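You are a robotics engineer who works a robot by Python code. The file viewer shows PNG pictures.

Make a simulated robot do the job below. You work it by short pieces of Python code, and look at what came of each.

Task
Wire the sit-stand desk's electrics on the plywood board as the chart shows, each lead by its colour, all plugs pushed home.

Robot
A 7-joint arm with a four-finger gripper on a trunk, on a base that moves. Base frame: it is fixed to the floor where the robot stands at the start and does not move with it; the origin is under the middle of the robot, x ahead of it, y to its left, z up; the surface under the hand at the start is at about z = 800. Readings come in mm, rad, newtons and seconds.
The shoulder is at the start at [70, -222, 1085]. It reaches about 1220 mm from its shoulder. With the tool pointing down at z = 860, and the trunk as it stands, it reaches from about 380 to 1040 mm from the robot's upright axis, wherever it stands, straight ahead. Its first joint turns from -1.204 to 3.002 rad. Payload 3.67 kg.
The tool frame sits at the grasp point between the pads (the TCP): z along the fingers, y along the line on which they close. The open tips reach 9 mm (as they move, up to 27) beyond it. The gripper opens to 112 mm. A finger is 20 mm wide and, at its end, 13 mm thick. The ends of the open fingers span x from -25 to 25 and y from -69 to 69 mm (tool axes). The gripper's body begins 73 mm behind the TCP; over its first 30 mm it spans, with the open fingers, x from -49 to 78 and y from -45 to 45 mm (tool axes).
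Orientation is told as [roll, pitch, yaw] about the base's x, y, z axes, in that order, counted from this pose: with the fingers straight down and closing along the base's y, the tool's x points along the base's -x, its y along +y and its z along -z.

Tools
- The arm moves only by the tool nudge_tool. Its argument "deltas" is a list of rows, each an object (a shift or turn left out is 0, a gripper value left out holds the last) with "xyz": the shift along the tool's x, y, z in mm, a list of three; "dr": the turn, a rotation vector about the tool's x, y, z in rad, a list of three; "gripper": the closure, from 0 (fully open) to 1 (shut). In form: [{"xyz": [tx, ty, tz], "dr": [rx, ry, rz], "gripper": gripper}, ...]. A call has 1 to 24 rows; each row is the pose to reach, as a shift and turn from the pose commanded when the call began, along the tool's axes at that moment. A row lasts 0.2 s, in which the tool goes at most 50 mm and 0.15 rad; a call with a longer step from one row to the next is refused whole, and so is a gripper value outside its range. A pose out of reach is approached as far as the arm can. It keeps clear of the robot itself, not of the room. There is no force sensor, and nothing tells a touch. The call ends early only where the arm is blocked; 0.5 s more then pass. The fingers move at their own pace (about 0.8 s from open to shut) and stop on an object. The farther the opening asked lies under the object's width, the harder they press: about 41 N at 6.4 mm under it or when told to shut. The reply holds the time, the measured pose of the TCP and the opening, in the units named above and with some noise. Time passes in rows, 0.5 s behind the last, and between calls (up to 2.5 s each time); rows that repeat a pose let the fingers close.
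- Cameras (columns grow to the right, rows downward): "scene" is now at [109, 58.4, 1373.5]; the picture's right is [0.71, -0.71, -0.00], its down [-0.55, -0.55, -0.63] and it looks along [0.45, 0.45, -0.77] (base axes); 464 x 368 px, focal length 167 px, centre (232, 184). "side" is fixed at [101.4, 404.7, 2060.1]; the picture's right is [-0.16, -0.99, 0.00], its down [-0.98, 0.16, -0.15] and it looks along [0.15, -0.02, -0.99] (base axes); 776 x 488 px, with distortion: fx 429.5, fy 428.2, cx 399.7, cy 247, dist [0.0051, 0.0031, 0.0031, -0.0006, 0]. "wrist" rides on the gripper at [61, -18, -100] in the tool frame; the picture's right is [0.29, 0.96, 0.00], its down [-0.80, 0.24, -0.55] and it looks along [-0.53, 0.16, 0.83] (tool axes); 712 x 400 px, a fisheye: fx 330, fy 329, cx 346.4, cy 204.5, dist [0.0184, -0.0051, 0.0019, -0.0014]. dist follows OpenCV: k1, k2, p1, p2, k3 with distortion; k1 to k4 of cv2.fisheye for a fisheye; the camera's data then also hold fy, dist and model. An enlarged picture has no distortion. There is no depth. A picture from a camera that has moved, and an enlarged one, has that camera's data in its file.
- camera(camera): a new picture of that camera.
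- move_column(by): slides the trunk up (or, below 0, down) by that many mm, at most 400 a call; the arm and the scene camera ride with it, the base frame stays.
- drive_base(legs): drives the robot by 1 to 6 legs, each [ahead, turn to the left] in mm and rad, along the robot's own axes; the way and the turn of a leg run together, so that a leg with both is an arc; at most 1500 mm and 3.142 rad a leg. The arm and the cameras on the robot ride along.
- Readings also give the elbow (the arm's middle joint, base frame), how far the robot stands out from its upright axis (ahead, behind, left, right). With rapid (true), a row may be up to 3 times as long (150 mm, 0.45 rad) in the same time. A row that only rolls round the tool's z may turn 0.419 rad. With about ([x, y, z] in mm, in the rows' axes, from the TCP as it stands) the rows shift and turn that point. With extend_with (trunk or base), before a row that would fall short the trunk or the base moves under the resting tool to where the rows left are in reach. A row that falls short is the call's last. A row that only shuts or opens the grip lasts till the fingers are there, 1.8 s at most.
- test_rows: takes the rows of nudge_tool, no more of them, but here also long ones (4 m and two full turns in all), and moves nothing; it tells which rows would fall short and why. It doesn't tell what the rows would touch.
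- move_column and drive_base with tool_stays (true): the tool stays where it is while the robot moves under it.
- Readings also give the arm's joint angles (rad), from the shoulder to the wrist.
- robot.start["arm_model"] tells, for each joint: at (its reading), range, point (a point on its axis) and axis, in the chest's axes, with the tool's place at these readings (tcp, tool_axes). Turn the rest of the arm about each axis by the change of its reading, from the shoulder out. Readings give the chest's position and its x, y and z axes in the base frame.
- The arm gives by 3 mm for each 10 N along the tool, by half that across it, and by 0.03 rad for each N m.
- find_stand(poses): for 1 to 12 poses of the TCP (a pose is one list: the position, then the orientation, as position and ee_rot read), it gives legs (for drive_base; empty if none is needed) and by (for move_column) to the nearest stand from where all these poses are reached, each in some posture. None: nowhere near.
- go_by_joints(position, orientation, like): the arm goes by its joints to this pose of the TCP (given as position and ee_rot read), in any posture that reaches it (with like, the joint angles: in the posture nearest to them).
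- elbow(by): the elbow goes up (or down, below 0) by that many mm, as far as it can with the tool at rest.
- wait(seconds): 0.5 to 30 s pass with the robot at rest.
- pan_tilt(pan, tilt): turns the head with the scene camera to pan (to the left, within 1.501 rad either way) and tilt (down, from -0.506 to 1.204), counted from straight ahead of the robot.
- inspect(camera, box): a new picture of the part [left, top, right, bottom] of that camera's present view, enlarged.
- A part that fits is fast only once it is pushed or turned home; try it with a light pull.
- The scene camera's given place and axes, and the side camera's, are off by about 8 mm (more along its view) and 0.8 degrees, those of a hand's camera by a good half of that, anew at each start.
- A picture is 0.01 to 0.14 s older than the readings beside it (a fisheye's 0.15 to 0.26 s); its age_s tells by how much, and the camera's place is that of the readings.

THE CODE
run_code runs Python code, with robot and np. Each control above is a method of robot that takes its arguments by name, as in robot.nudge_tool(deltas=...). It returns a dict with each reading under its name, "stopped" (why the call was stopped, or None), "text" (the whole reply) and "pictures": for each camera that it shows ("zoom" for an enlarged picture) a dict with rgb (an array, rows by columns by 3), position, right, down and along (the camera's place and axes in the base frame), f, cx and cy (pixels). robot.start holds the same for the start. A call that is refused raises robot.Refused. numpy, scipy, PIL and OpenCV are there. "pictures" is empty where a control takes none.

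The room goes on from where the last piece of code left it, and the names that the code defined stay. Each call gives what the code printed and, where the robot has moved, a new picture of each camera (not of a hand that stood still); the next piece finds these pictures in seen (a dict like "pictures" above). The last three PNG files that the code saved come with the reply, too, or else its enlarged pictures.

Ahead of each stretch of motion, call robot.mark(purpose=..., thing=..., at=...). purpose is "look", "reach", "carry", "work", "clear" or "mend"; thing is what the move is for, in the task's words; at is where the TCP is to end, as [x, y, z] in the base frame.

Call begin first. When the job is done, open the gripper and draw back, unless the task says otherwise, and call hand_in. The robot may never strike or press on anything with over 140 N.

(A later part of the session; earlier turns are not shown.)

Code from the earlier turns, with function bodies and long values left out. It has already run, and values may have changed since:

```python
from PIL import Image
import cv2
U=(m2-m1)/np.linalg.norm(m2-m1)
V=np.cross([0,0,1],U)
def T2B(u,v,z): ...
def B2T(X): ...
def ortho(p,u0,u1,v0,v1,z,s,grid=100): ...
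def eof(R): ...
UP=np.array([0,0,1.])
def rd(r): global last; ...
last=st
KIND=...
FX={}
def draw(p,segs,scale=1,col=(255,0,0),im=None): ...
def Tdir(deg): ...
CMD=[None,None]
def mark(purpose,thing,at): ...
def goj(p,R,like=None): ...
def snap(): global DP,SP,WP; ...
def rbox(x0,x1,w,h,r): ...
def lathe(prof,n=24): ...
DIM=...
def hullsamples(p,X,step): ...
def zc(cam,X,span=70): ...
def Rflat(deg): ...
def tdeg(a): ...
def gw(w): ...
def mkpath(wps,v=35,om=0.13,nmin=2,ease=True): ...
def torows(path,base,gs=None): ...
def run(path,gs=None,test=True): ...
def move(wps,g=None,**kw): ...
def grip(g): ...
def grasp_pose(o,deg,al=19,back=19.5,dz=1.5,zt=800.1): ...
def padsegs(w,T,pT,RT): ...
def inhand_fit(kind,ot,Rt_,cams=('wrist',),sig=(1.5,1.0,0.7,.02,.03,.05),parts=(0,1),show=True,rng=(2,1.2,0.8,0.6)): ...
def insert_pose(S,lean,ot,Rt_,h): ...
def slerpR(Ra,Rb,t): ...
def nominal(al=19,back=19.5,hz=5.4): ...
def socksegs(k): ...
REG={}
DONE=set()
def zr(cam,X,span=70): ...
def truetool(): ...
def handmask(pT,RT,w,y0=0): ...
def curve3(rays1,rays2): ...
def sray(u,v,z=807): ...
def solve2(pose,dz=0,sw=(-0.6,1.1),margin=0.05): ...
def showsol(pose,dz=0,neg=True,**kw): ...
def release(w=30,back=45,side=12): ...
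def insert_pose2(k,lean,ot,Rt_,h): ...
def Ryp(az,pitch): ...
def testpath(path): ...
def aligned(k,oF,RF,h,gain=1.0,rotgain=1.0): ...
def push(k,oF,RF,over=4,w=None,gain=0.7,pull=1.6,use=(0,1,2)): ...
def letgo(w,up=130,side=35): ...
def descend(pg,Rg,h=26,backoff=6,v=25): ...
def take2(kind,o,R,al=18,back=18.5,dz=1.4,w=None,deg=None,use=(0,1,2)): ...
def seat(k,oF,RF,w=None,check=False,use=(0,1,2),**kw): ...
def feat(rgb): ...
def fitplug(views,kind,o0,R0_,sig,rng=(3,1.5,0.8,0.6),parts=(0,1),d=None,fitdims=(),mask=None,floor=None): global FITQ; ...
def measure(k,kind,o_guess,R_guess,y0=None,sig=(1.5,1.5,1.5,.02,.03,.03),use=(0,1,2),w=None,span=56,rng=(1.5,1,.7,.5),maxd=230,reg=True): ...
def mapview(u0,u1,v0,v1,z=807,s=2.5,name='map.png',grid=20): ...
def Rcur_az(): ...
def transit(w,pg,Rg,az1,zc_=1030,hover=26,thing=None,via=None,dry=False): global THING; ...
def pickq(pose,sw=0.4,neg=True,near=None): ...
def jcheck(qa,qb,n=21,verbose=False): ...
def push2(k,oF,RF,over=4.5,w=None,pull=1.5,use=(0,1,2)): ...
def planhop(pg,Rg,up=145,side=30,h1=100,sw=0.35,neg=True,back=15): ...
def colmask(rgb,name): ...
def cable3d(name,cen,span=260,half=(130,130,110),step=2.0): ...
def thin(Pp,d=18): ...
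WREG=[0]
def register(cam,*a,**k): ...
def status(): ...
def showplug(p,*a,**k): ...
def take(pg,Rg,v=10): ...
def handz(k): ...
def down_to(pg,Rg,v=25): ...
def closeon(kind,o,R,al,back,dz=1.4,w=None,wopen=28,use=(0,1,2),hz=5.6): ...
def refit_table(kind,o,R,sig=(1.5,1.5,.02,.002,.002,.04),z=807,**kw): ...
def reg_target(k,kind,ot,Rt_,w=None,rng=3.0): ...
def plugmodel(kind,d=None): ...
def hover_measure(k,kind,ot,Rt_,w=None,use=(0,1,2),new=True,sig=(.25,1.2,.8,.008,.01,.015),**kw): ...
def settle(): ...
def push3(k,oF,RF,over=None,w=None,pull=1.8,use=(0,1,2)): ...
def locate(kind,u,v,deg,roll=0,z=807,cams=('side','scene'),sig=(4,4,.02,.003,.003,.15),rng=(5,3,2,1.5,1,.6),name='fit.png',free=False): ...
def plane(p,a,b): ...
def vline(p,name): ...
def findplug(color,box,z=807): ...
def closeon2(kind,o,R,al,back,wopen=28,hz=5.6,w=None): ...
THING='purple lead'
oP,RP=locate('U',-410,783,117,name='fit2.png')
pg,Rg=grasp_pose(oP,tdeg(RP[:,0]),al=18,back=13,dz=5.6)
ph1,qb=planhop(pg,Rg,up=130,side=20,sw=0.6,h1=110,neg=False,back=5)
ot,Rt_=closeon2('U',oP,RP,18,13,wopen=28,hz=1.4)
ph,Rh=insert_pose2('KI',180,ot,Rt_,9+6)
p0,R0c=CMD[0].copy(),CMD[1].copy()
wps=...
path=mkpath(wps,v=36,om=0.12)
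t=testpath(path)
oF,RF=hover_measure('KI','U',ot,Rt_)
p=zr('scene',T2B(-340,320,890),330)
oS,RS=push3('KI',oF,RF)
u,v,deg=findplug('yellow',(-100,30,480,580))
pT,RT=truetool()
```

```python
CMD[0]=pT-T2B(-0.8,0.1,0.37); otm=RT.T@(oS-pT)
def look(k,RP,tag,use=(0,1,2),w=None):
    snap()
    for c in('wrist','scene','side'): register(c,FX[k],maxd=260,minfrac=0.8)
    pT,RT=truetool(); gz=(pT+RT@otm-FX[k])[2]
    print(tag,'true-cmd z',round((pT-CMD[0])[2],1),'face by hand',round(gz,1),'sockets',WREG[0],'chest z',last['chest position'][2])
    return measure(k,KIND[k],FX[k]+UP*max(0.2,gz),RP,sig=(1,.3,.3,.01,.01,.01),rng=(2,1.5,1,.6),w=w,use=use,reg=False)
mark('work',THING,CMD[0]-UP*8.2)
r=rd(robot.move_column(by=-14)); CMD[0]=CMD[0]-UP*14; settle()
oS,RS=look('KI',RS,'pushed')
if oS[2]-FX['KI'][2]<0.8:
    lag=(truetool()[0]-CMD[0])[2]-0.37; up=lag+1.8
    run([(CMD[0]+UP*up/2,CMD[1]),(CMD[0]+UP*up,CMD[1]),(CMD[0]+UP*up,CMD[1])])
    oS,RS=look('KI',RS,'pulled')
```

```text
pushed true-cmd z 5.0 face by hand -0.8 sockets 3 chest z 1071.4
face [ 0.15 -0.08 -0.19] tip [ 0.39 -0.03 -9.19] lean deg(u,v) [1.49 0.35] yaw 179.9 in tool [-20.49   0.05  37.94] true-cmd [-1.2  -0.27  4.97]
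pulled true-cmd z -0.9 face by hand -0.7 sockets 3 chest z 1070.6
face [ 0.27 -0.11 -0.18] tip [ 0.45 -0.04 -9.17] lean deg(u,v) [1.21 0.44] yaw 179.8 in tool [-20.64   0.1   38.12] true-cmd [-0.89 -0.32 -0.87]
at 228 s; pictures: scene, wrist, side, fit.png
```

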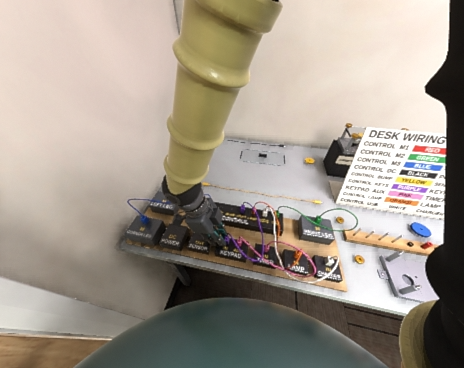

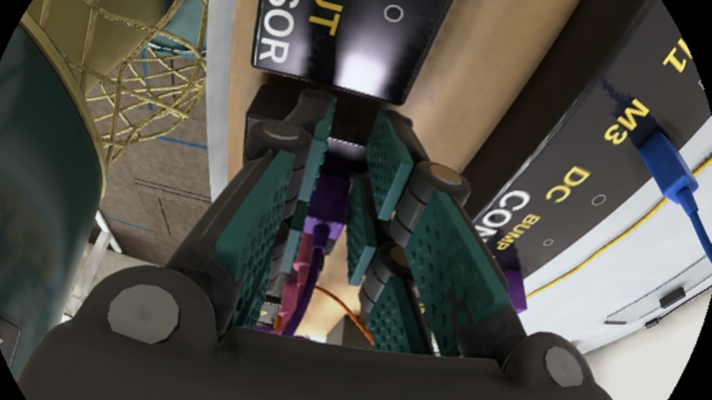

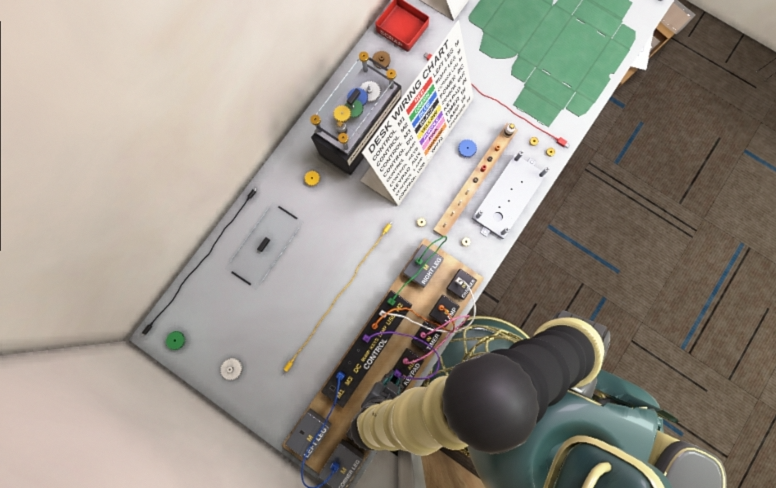

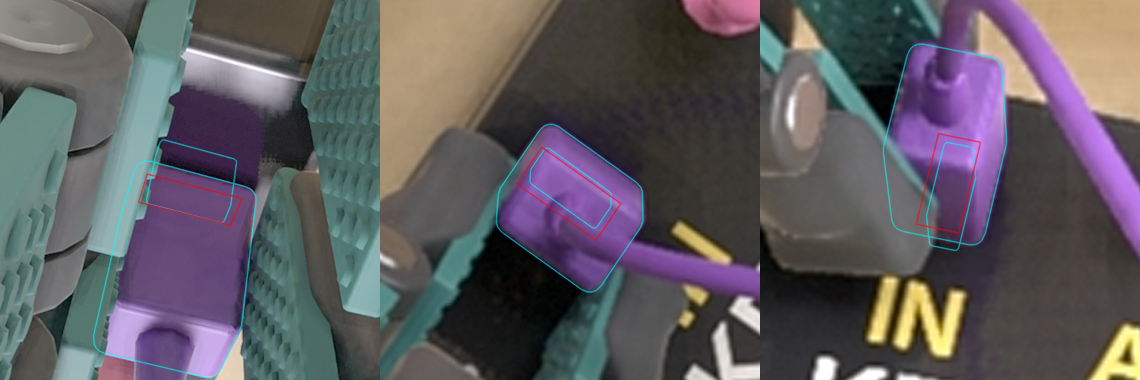

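```python
DONE.add('KI')
oN,RN=locate('D',-153,922,0)
a=zr('side',T2B(-200,930,805),220); b=zr('scene',T2B(-200,930,805),220)
im1=ortho(a,-290,-110,890,990,800,3,grid=10); im2=ortho(b,-290,-110,890,990,800,3,grid=10)
Image.fromarray(np.hstack([im1,im2])).save('map.png')
pg,Rg=grasp_pose(oN,12,al=17,back=10)
w_=22
pts=np.array([[25,-(w_/2+13),26.5],[27,-(w_/2+20),-22],[27,-42,-62],[33,-45,-73],[-33,-45,-73],[78,-40,-85],[33,-45,-140],[0,-58,-221]])
print([round(B2T(pg+Rg@x)[1],1) for x in pts])
showsol((pg,Rg),sw=(-0.2,0.8))
ph1=pg+UP*120-V*45-U*10; qb=pickq((ph1,Rg),0.3)
S=solve2((CMD[0]+UP*140-U*20,CMD[1]),sw=(-0.7,1.5),margin=0); qa=min(S,key=lambda s:np.abs(s[1]-np.array(last['joint angles'])).sum())[1]; print(qa,qb); jcheck(qa,qb)
print(testpath([(CMD[0]+UP*30-U*14,CMD[1]),(CMD[0]+UP*140-U*20,CMD[1])]))
```

```text
plug [-153.65  921.81  807.  ] heading 1.9 pitch 0.0 roll 0.0
[np.float64(946.2), np.float64(943.6), np.float64(946.4), np.float64(947.5), np.float64(943.5), np.float64(943.0), np.float64(934.2), np.float64(928.8)]
    -0.17 [ 1.74 -0.26 -0.13  0.73 -1.07 -1.49 -1.02] [-255.  466. 1120.]
    0.0 [ 1.74 -0.2   0.04  0.73 -1.23 -1.55 -0.99] [-232.  476. 1122.]
    0.17 [ 1.74 -0.14  0.2   0.73 -1.39 -1.61 -0.97] [-208.  485. 1120.]
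    0.35 [ 1.72 -0.09  0.36  0.73 -1.56 -1.68 -0.97] [-185.  492. 1113.]
    0.52 [ 1.69 -0.03  0.52  0.73 -1.72 -1.74 -0.97] [-164.  499. 1103.]
    0.7 [ 1.66  0.02  0.69  0.73 -1.88 -1.8  -0.99] [-143.  504. 1089.]
[ 2.85 -0.09  0.88  2.19 -0.37 -1.02  2.87] [ 1.97 -0.05  0.4   1.02 -1.52 -1.74 -0.92]
t tcp(3) zmin umin umax vmax wrist(3) elbow(3)
0.0 [-394  270 1009  975 -494 -362  316 -462  271 1219 -142  149 1558]
0.2 [-412  408 1015  976 -492 -366  460 -493  392 1221 -151  234 1520]
0.4 [-394  553 1007  965 -471 -353  586 -499  518 1199 -158  310 1467]
0.6 [-343  687  989  946 -434 -295  728 -482  639 1154 -163  377 1402]
0.8 [-269  796  969  922 -378 -230  839 -446  744 1092 -166  430 1326]
1.0 [-191  871  953  921 -299 -152  907 -398  827 1018 -166  470 1242]
every row is in reach
at 228 s; pictures: scene, wrist, side, fit.png, map.png
```

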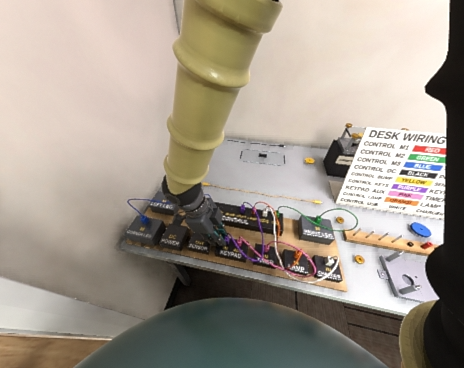

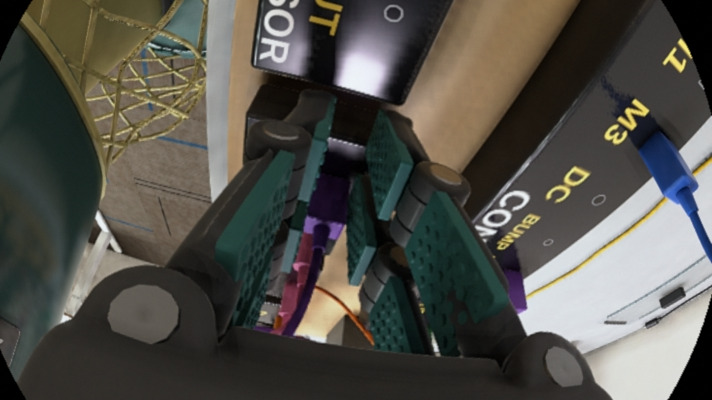

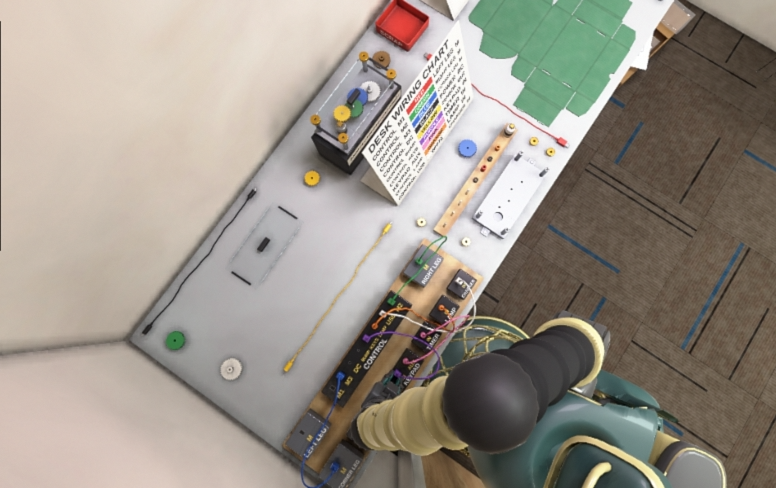

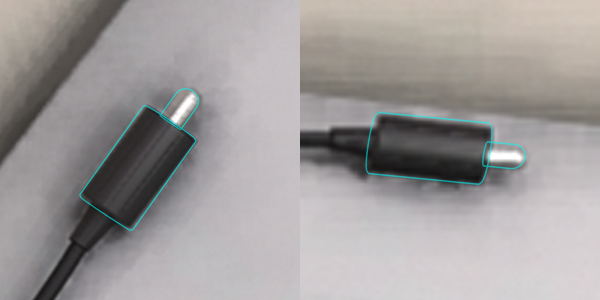

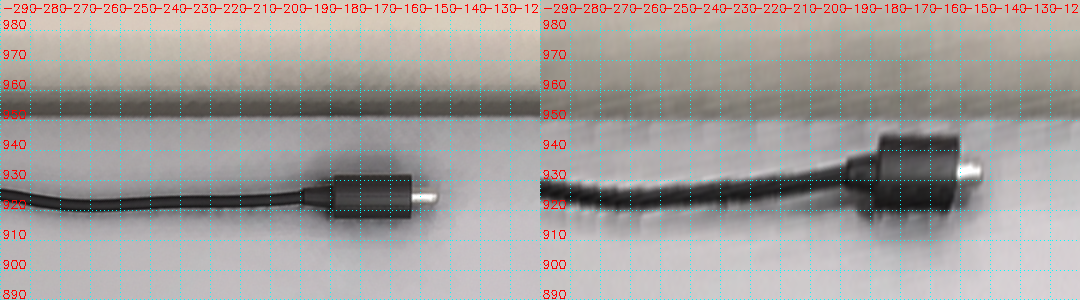

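```python
letgo(24,up=140,side=20)
THING='black lead'
pg,Rg=grasp_pose(oN+V*1.5,11,al=17,back=10)
ph1=pg+UP*120-V*45-U*10; qb=pickq((ph1,Rg),0.3)
mark('reach',THING,pg); goj(ph1,Rg,qb)
move([(pg+UP*50-V*8-U*5,Rg),(pg+UP*22-V*2-U*3,Rg)],v=22); settle(); status()
o2,R2=refit_table('D',oN,RN,w=24,use=(0,))
a=zr('side',pg-Rg[:,2]*50,240); b=zr('scene',pg-Rg[:,2]*50,240)
wall=[np.array([T2B(-400,955,z),T2B(-100,955,z)]) for z in(800,850,900)]
Image.fromarray(np.hstack([cv2.resize(draw(a,wall),(586,368)),draw(b,wall)])).save('ov.png')
```

```text
t 239.8 tcp [-186.  916.  855.] w 24.1 q [1.751, -0.098, 0.337, 0.731, -1.515, -1.688, -0.981] elbow [-191.  489. 1130.]
plug [-152.14  921.15  807.  ] heading -0.2 pitch 0.0 moved [ 1.49 -0.71 -0.  ] true-cmd [-0.83  0.12  0.81] reg 0
at 240 s; pictures: scene, wrist, side, fit.png, ov.png
```

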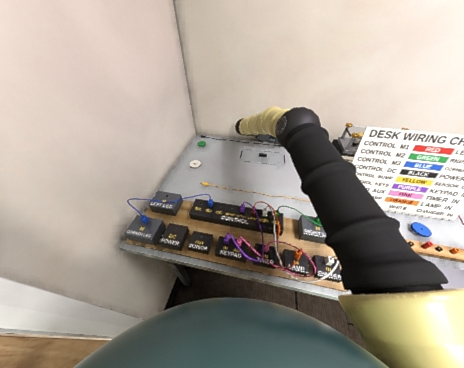

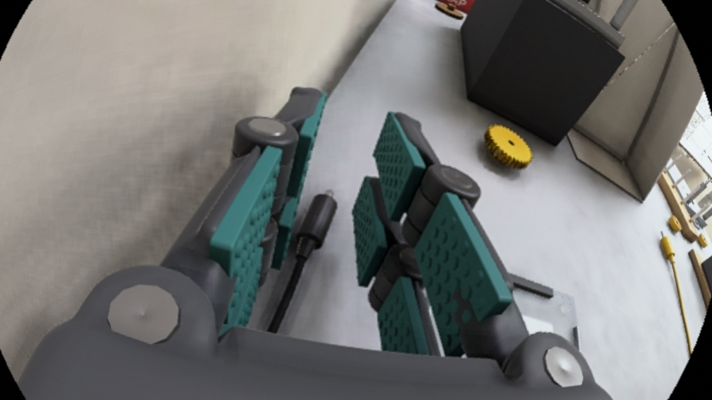

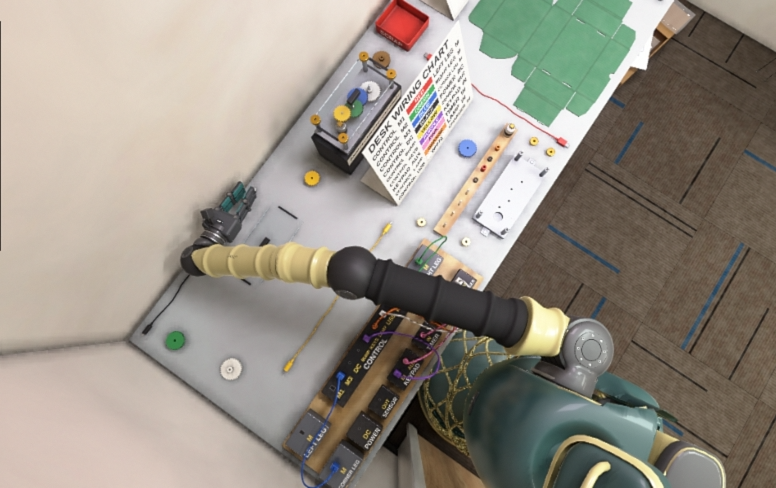

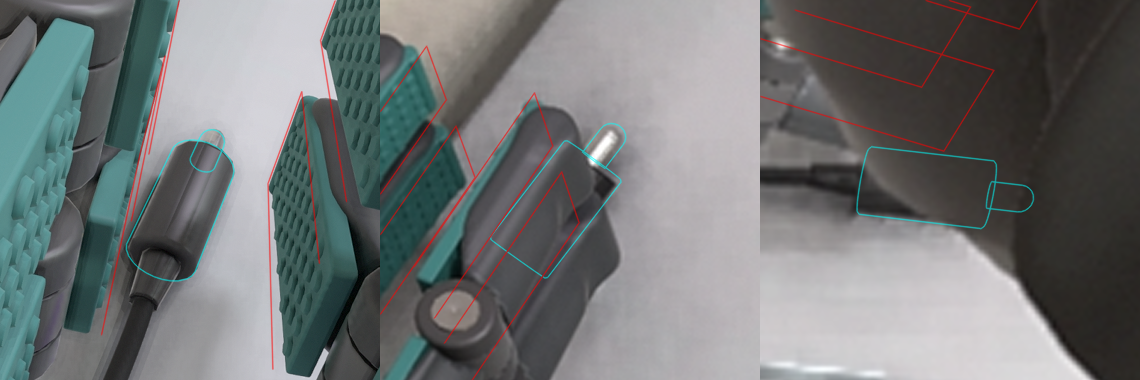

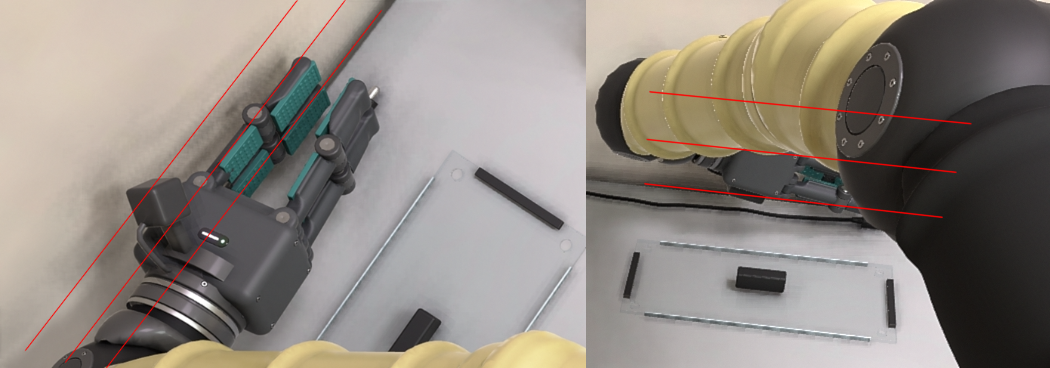

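```python
pg,Rg=grasp_pose((oN+o2)/2+V*2.0,10.5,al=17,back=10)
mark('reach',THING,pg); run([(pg+UP*12,Rg),(pg+UP*3,Rg),(pg,Rg),(pg,Rg),(pg,Rg)],[None]*4+[1.0]); status()
p0,R0c=CMD[0].copy(),CMD[1].copy()
ot,Rt_=nominal(17,10,5.6)
ph,Rh=insert_pose2('DC',90,ot,Rt_,9+6)
mark('carry',THING,ph-UP*15)
move([(p0+UP*50-V*14,R0c),(T2B(-195,875,1000),Ryp(15,32))],v=30); status()
REG['wrist']=np.zeros(6); pT,RT=truetool()
v=zr('wrist',pT+RT@ot,60); REG['scene']=np.zeros(6); v2=zr('scene',pT+RT@ot,70)
o3,R3,_,x=fitplug([v],'D',pT+RT@ot,RT@Rt_,[.3,1.5,.8,.002,.01,.08],mask=handmask(pT,RT,14),rng=(3,2,1.2,.7))
print(x[:3],np.degrees(x[3:]),RT.T@(o3-pT),RT.T@R3[:,0])
Image.fromarray(np.hstack([showplug(p,'D',o3,R3,span=60,size=400) for p in(v,v2)])).save('fit.png')
```

```text
t 241.2 tcp [-180.  919.  834.] w 13.8 q [1.707, -0.101, 0.323, 0.684, -1.51, -1.681, -0.984] elbow [-193.  490. 1104.]
t 243.3 tcp [-194.  876. 1000.] w 13.8 q [2.08, 0.026, 0.496, 1.065, -1.403, -1.623, -1.0] elbow [-126.  456. 1294.]
[-0.01 -0.05 -0.1 ] [ 0.   -0.   -0.08] [-16.82   0.05  34.44] [0.29 0.   0.96]
at 243 s; pictures: scene, wrist, side, fit.png
```

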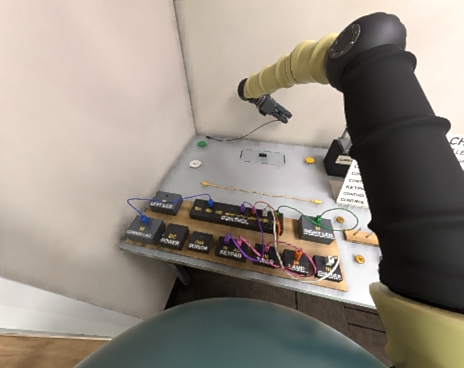

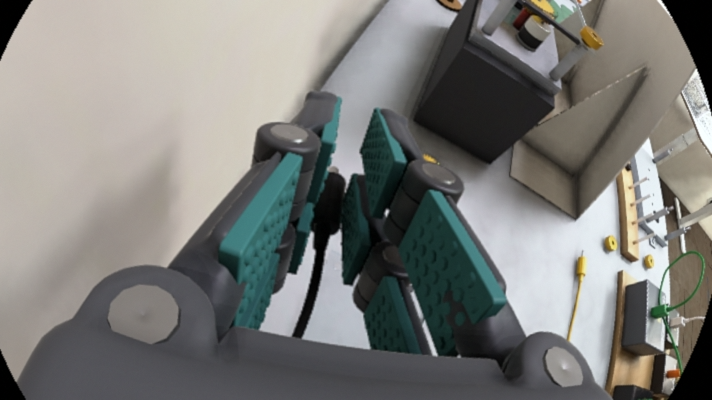

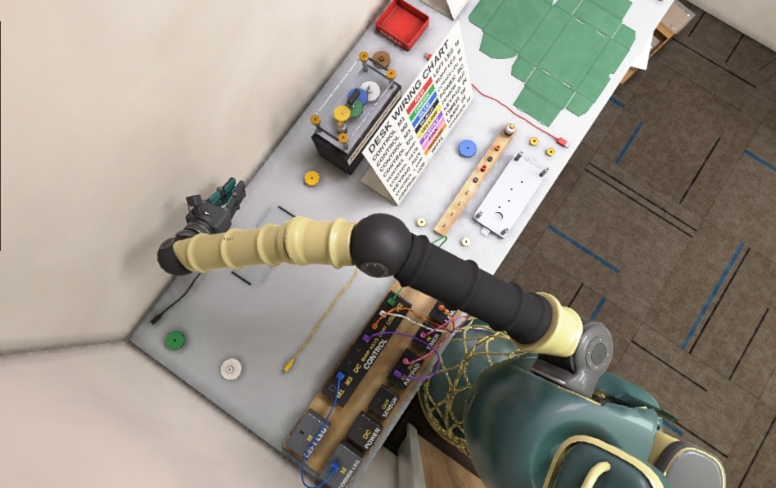

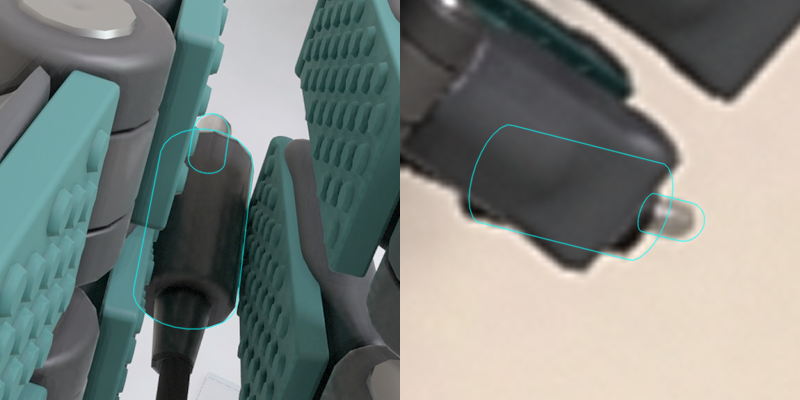

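```python
wps=[(T2B(-205,860,1150),Ryp(20,62)),(T2B(-275,750,1160),Ryp(35,82)),(T2B(-385,650,1150),Ryp(55,95)),(T2B(-400,515,1050),Ryp(78,104)),(ph+UP*50+V*14+U*4,Ryp(90,107)),(ph,Rh)]
path=mkpath(wps,v=34,om=0.13); t=testpath(path+[(ph-UP*22,Rh)]); print(len(path),t)
assert t.startswith('every')
run(path[:12],test=False); status()
u,v,deg=None,None,None
p=zr('scene',T2B(-520,860,830),330); Image.fromarray(cv2.resize(p['rgb'],None,fx=1.3,fy=1.3)).save('ov.png')
```

```text
27 every row is in reach
t 247.0 tcp [-321.  713. 1158.] w 13.8 q [2.3, 0.349, 0.997, 1.349, -0.908, -1.52, -1.368] elbow [  40.  398. 1390.]
at 247 s; pictures: scene, wrist, side, ov.png
```

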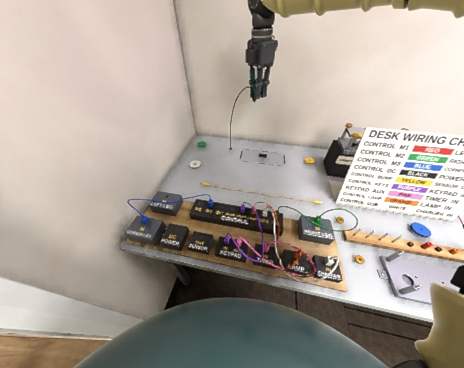

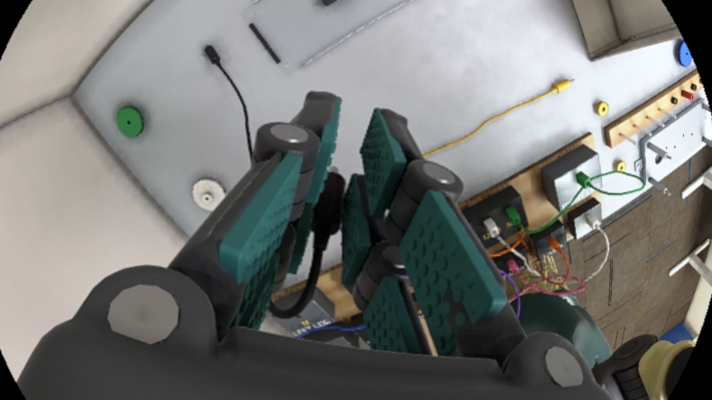

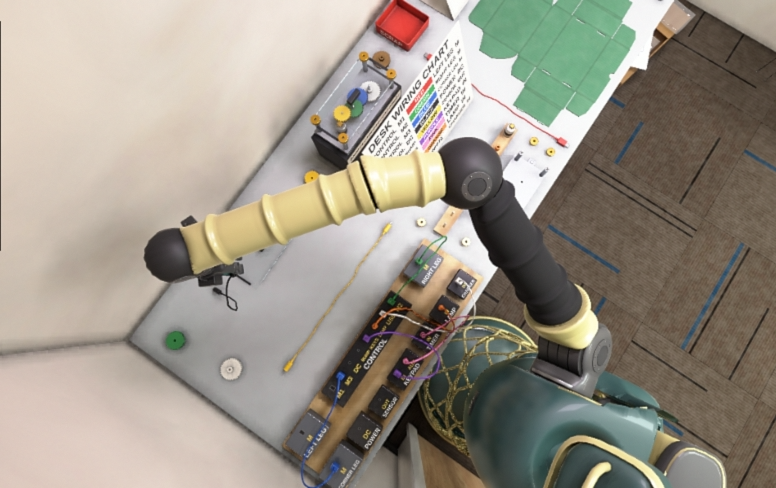

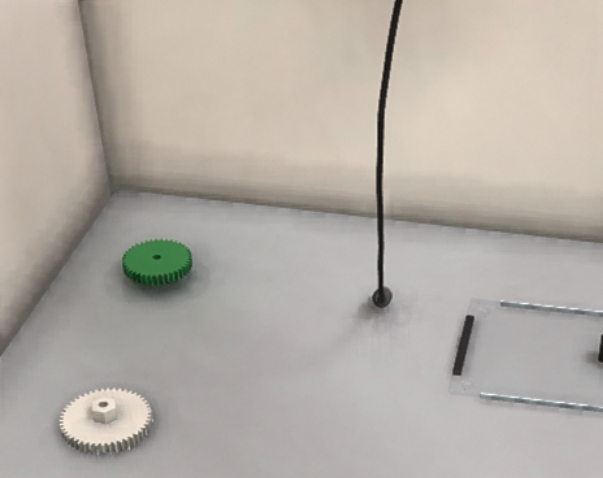

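```python
run(path[12:]); settle()
oF,RF=hover_measure('DC','D',ot,Rt_)
status()
```

```text
t 251.0 tcp [-396.  420.  891.] w 13.8 q [2.028, 0.405, 1.126, 1.993, -0.946, -1.194, -1.656] elbow [  56.  462. 1276.]
target outline: points 56 offset [0.08 0.04] sockets 3
nominal [-1.89  0.84 15.08]
face [-1.72  0.04 14.86] tip [-1.68  0.05  5.86] lean deg(u,v) [0.3  0.03] yaw 89.9 in tool [-17.41   0.17  34.88] true-cmd [-1.86  0.87  0.06]
t 251.0 tcp [-396.  420.  891.] w 13.8 q [2.028, 0.405, 1.126, 1.993, -0.946, -1.194, -1.656] elbow [  56.  462. 1276.]
at 251 s; pictures: scene, wrist, side, fit.png
```

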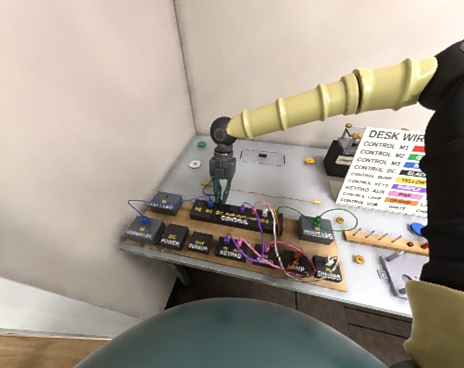

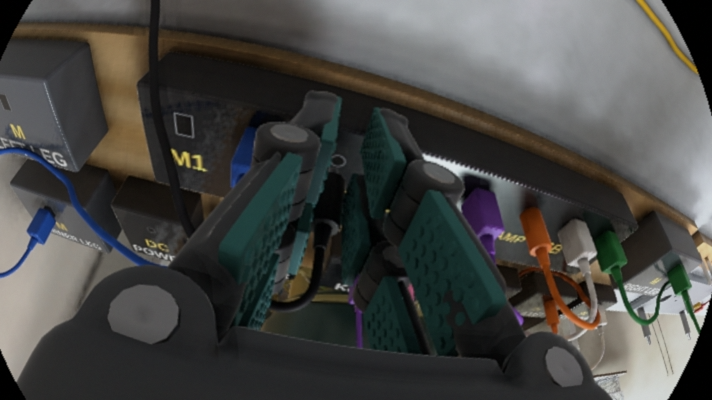

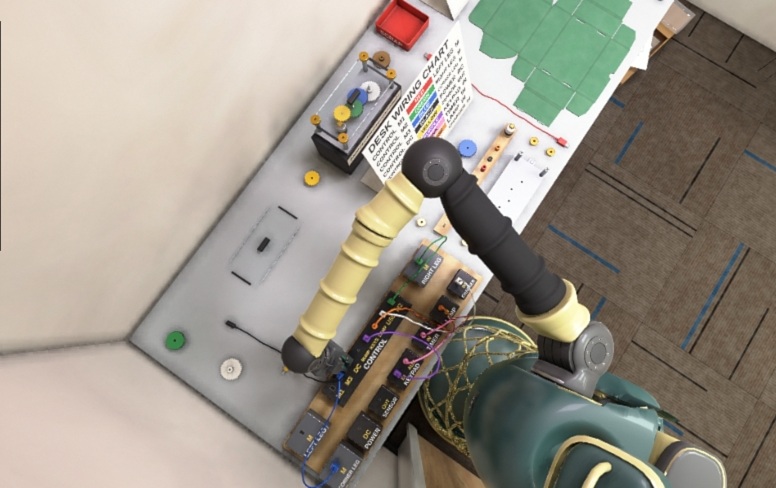

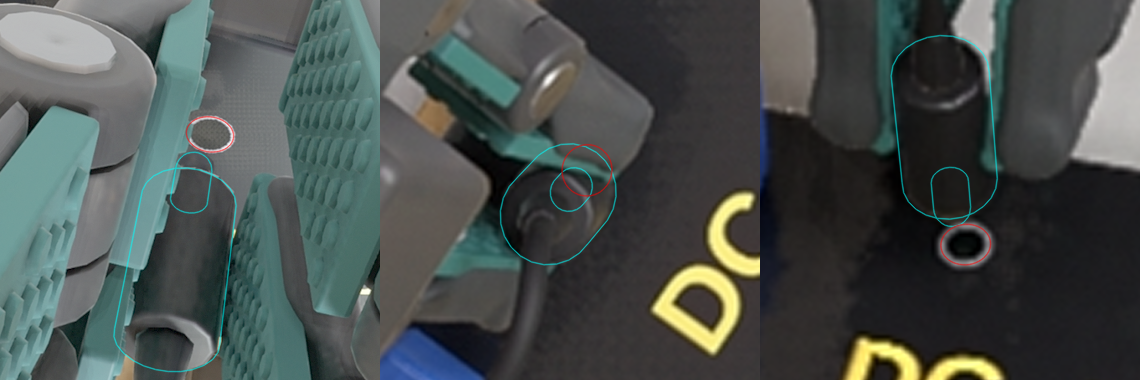

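```python
import inspect as _i
def pretest(k,oF,RF,over=7):
    tl_=DIM[KIND[k]]['tl']; pn,Rn,oP,RP=aligned(k,oF,RF,2.0,gain=0.85,rotgain=0.7)
    return testpath([(pn,Rn),(pn-UP*(2+tl_+over)/2,Rn),(pn-UP*(2+tl_+over),Rn)])
r_=pretest('DC',oF,RF); print(r_)
```

```text
every row is in reach
at 251 s; pictures: scene, wrist, side
```

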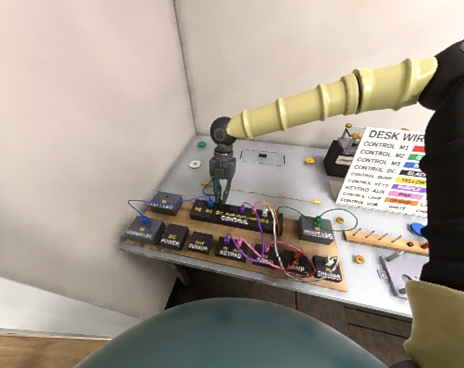

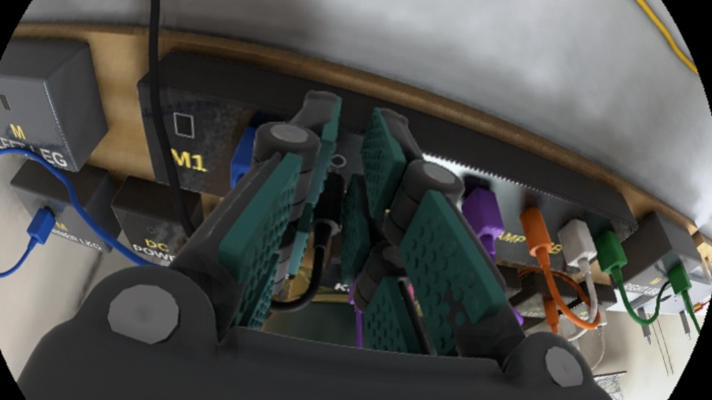

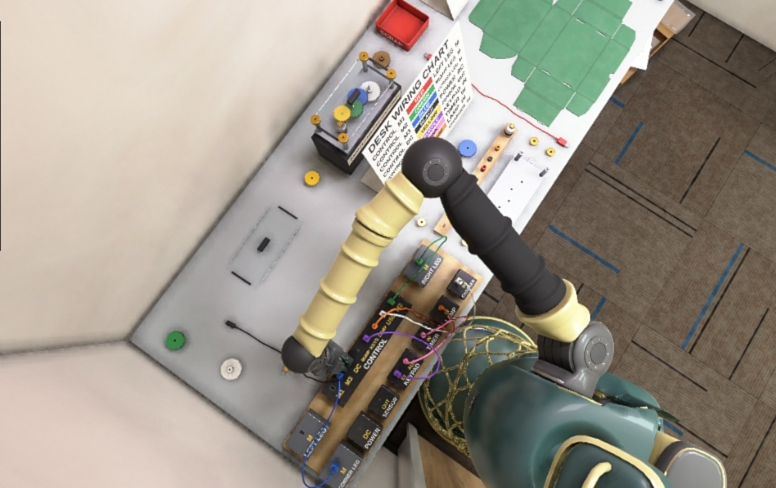

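```python
oS,RS=push3('DC',oF,RF)
```

```text
pushed 5.5: hand held back by 4.4 face by hand -0.9 sockets 1 w 13.8 t 252.6
face [ 0.05 -0.01 -0.36] tip [ 0.07  0.03 -9.36] lean deg(u,v) [0.14 0.26] yaw 89.9 in tool [-17.12   0.35  34.27] true-cmd [-1.67  0.69  4.41]
pulled: hand held back by -1.9 face by hand -0.4 sockets 1 w 13.8 t 253.3
face [ 0.03 -0.05 -0.51] tip [ 0.06 -0.01 -9.51] lean deg(u,v) [0.24 0.24] yaw 89.9 in tool [-17.54  -0.02  34.99] true-cmd [-1.27  0.97 -1.88]
at 253 s; pictures: scene, wrist, side, fit.png
```

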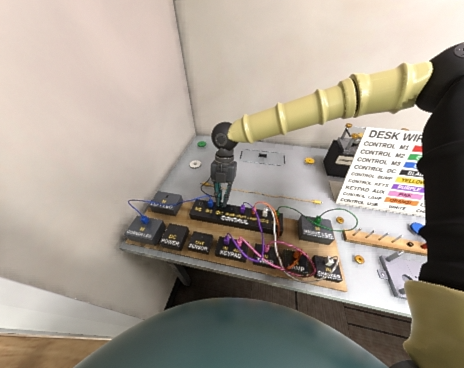

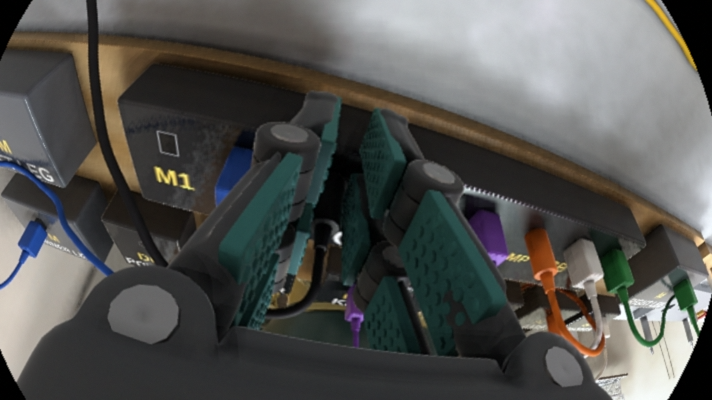

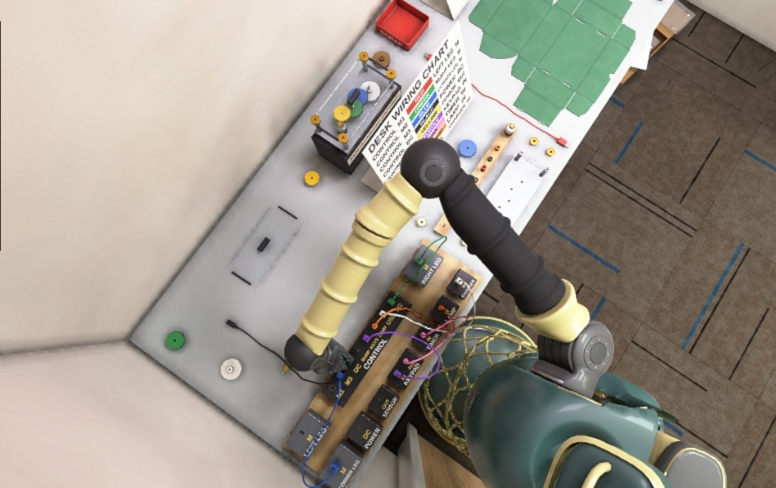

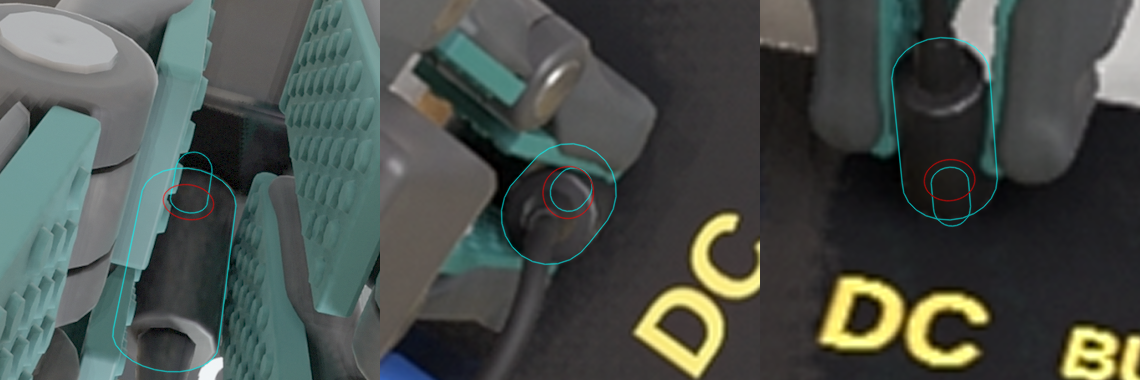

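```python
DONE.add('DC')
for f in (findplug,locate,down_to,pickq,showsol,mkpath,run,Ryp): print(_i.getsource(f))
print(findplug('black',(-530,-400,690,800)))
mapview(-720,-100,220,900,800,1.3,50)
```

```text
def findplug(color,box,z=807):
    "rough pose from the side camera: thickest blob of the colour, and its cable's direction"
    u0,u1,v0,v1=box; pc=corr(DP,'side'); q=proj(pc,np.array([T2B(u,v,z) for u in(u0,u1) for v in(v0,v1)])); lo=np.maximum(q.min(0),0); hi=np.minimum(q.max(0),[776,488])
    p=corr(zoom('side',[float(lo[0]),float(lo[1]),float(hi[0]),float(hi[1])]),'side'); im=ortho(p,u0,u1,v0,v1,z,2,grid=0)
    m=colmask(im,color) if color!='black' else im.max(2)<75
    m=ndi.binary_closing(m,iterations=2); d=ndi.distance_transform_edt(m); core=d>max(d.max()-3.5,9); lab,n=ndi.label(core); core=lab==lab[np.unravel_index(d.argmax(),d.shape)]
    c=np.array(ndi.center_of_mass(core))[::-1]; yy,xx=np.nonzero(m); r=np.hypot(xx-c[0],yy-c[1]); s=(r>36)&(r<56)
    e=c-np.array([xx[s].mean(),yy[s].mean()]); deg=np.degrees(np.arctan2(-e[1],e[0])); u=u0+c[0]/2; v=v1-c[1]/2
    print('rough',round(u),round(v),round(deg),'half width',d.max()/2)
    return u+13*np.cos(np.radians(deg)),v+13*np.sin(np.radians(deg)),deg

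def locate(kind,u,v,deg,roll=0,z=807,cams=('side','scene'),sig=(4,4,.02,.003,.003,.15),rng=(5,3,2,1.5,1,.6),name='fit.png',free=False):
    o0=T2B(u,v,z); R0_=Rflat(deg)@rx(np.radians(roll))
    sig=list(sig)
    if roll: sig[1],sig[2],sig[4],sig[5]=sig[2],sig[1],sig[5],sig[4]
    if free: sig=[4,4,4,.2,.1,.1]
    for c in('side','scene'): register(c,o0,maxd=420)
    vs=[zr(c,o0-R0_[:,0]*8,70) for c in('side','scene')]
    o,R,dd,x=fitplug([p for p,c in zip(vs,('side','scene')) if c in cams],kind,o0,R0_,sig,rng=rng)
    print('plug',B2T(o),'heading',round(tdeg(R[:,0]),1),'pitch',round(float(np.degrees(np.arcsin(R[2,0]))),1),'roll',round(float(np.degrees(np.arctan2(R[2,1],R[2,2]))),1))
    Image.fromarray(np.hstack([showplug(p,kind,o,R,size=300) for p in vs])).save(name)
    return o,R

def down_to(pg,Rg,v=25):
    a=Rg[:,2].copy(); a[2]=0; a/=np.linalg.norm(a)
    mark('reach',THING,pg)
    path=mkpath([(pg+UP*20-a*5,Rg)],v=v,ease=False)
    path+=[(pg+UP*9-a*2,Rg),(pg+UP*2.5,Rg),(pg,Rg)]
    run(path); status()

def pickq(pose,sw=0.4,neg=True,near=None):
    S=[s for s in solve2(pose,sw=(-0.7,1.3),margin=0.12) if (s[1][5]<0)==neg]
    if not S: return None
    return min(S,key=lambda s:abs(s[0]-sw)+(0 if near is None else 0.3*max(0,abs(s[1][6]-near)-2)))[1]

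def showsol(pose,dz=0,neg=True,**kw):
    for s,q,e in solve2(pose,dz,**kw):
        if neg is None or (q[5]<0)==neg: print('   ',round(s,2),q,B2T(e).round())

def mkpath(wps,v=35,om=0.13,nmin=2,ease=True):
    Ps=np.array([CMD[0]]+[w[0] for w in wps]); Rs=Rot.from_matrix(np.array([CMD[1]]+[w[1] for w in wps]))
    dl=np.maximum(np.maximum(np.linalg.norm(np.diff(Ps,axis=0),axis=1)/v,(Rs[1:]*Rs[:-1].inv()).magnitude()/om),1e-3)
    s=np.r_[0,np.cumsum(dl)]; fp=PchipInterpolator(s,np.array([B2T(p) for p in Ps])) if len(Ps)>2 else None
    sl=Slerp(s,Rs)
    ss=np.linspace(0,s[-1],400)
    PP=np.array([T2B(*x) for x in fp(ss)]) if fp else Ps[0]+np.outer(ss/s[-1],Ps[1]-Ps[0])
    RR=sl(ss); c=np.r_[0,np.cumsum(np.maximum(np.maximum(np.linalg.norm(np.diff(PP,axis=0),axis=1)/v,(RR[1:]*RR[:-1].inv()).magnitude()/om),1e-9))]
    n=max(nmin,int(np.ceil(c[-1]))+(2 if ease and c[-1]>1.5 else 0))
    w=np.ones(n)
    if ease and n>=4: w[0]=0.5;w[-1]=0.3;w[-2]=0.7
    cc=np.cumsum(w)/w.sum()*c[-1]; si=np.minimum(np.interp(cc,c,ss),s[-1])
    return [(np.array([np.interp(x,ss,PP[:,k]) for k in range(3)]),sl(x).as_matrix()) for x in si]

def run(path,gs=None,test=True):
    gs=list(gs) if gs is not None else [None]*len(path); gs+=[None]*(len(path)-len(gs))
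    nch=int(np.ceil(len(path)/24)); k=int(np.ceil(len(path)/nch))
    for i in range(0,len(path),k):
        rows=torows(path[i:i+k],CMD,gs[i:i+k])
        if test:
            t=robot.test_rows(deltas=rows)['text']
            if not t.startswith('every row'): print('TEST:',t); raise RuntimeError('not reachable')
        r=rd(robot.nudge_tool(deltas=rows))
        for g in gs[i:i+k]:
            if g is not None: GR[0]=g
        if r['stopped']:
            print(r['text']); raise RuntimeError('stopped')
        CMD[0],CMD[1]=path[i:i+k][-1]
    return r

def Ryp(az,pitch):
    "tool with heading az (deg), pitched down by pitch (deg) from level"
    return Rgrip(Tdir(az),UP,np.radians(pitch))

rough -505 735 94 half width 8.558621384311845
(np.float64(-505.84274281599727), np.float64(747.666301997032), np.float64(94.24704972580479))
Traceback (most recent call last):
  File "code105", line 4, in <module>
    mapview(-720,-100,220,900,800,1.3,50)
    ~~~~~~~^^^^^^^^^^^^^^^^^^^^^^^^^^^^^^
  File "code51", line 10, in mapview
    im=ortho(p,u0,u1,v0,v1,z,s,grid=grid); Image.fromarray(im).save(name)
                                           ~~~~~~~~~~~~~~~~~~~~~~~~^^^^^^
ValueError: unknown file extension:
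at 253 s; pictures: 2600_zoom.png, 2601_zoom.png
```

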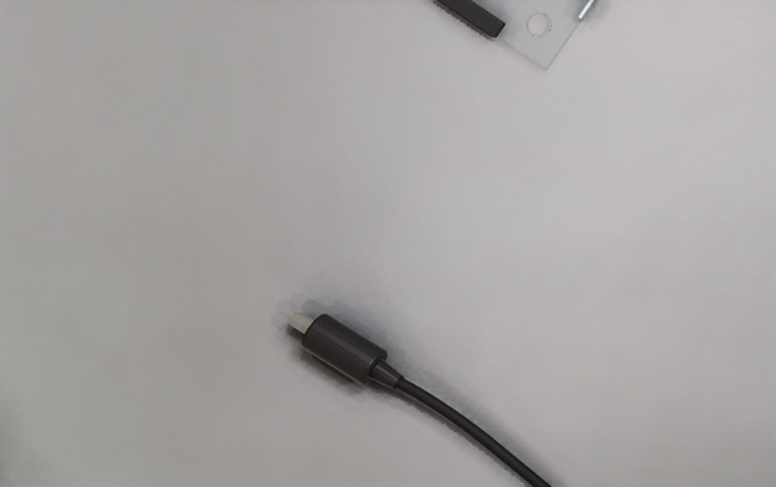

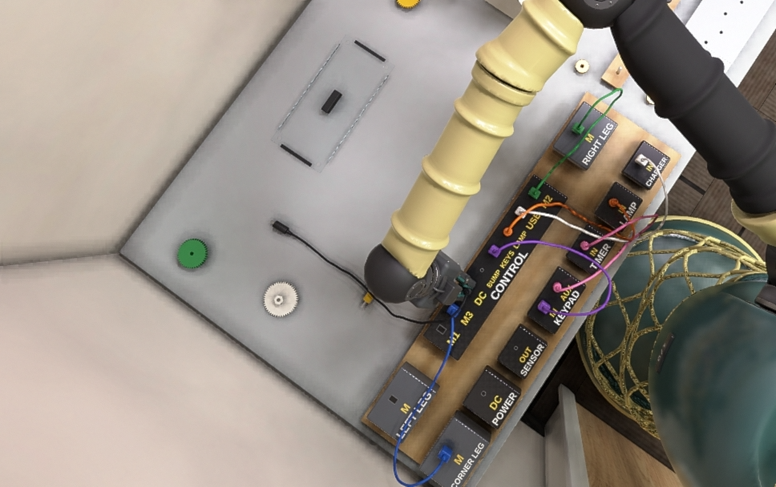

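```python
oL,RL_=locate('D',-505.8,747.7,94)
P=cable3d('black',T2B(-470,500,850),420) if False else None
mapview(-720,-100,220,900,z=800,s=1.3,grid=50)
```

```text
plug [-504.43  748.01  807.  ] heading 93.7 pitch 0.0 roll 0.0
at 253 s; pictures: fit.png, map.png
```

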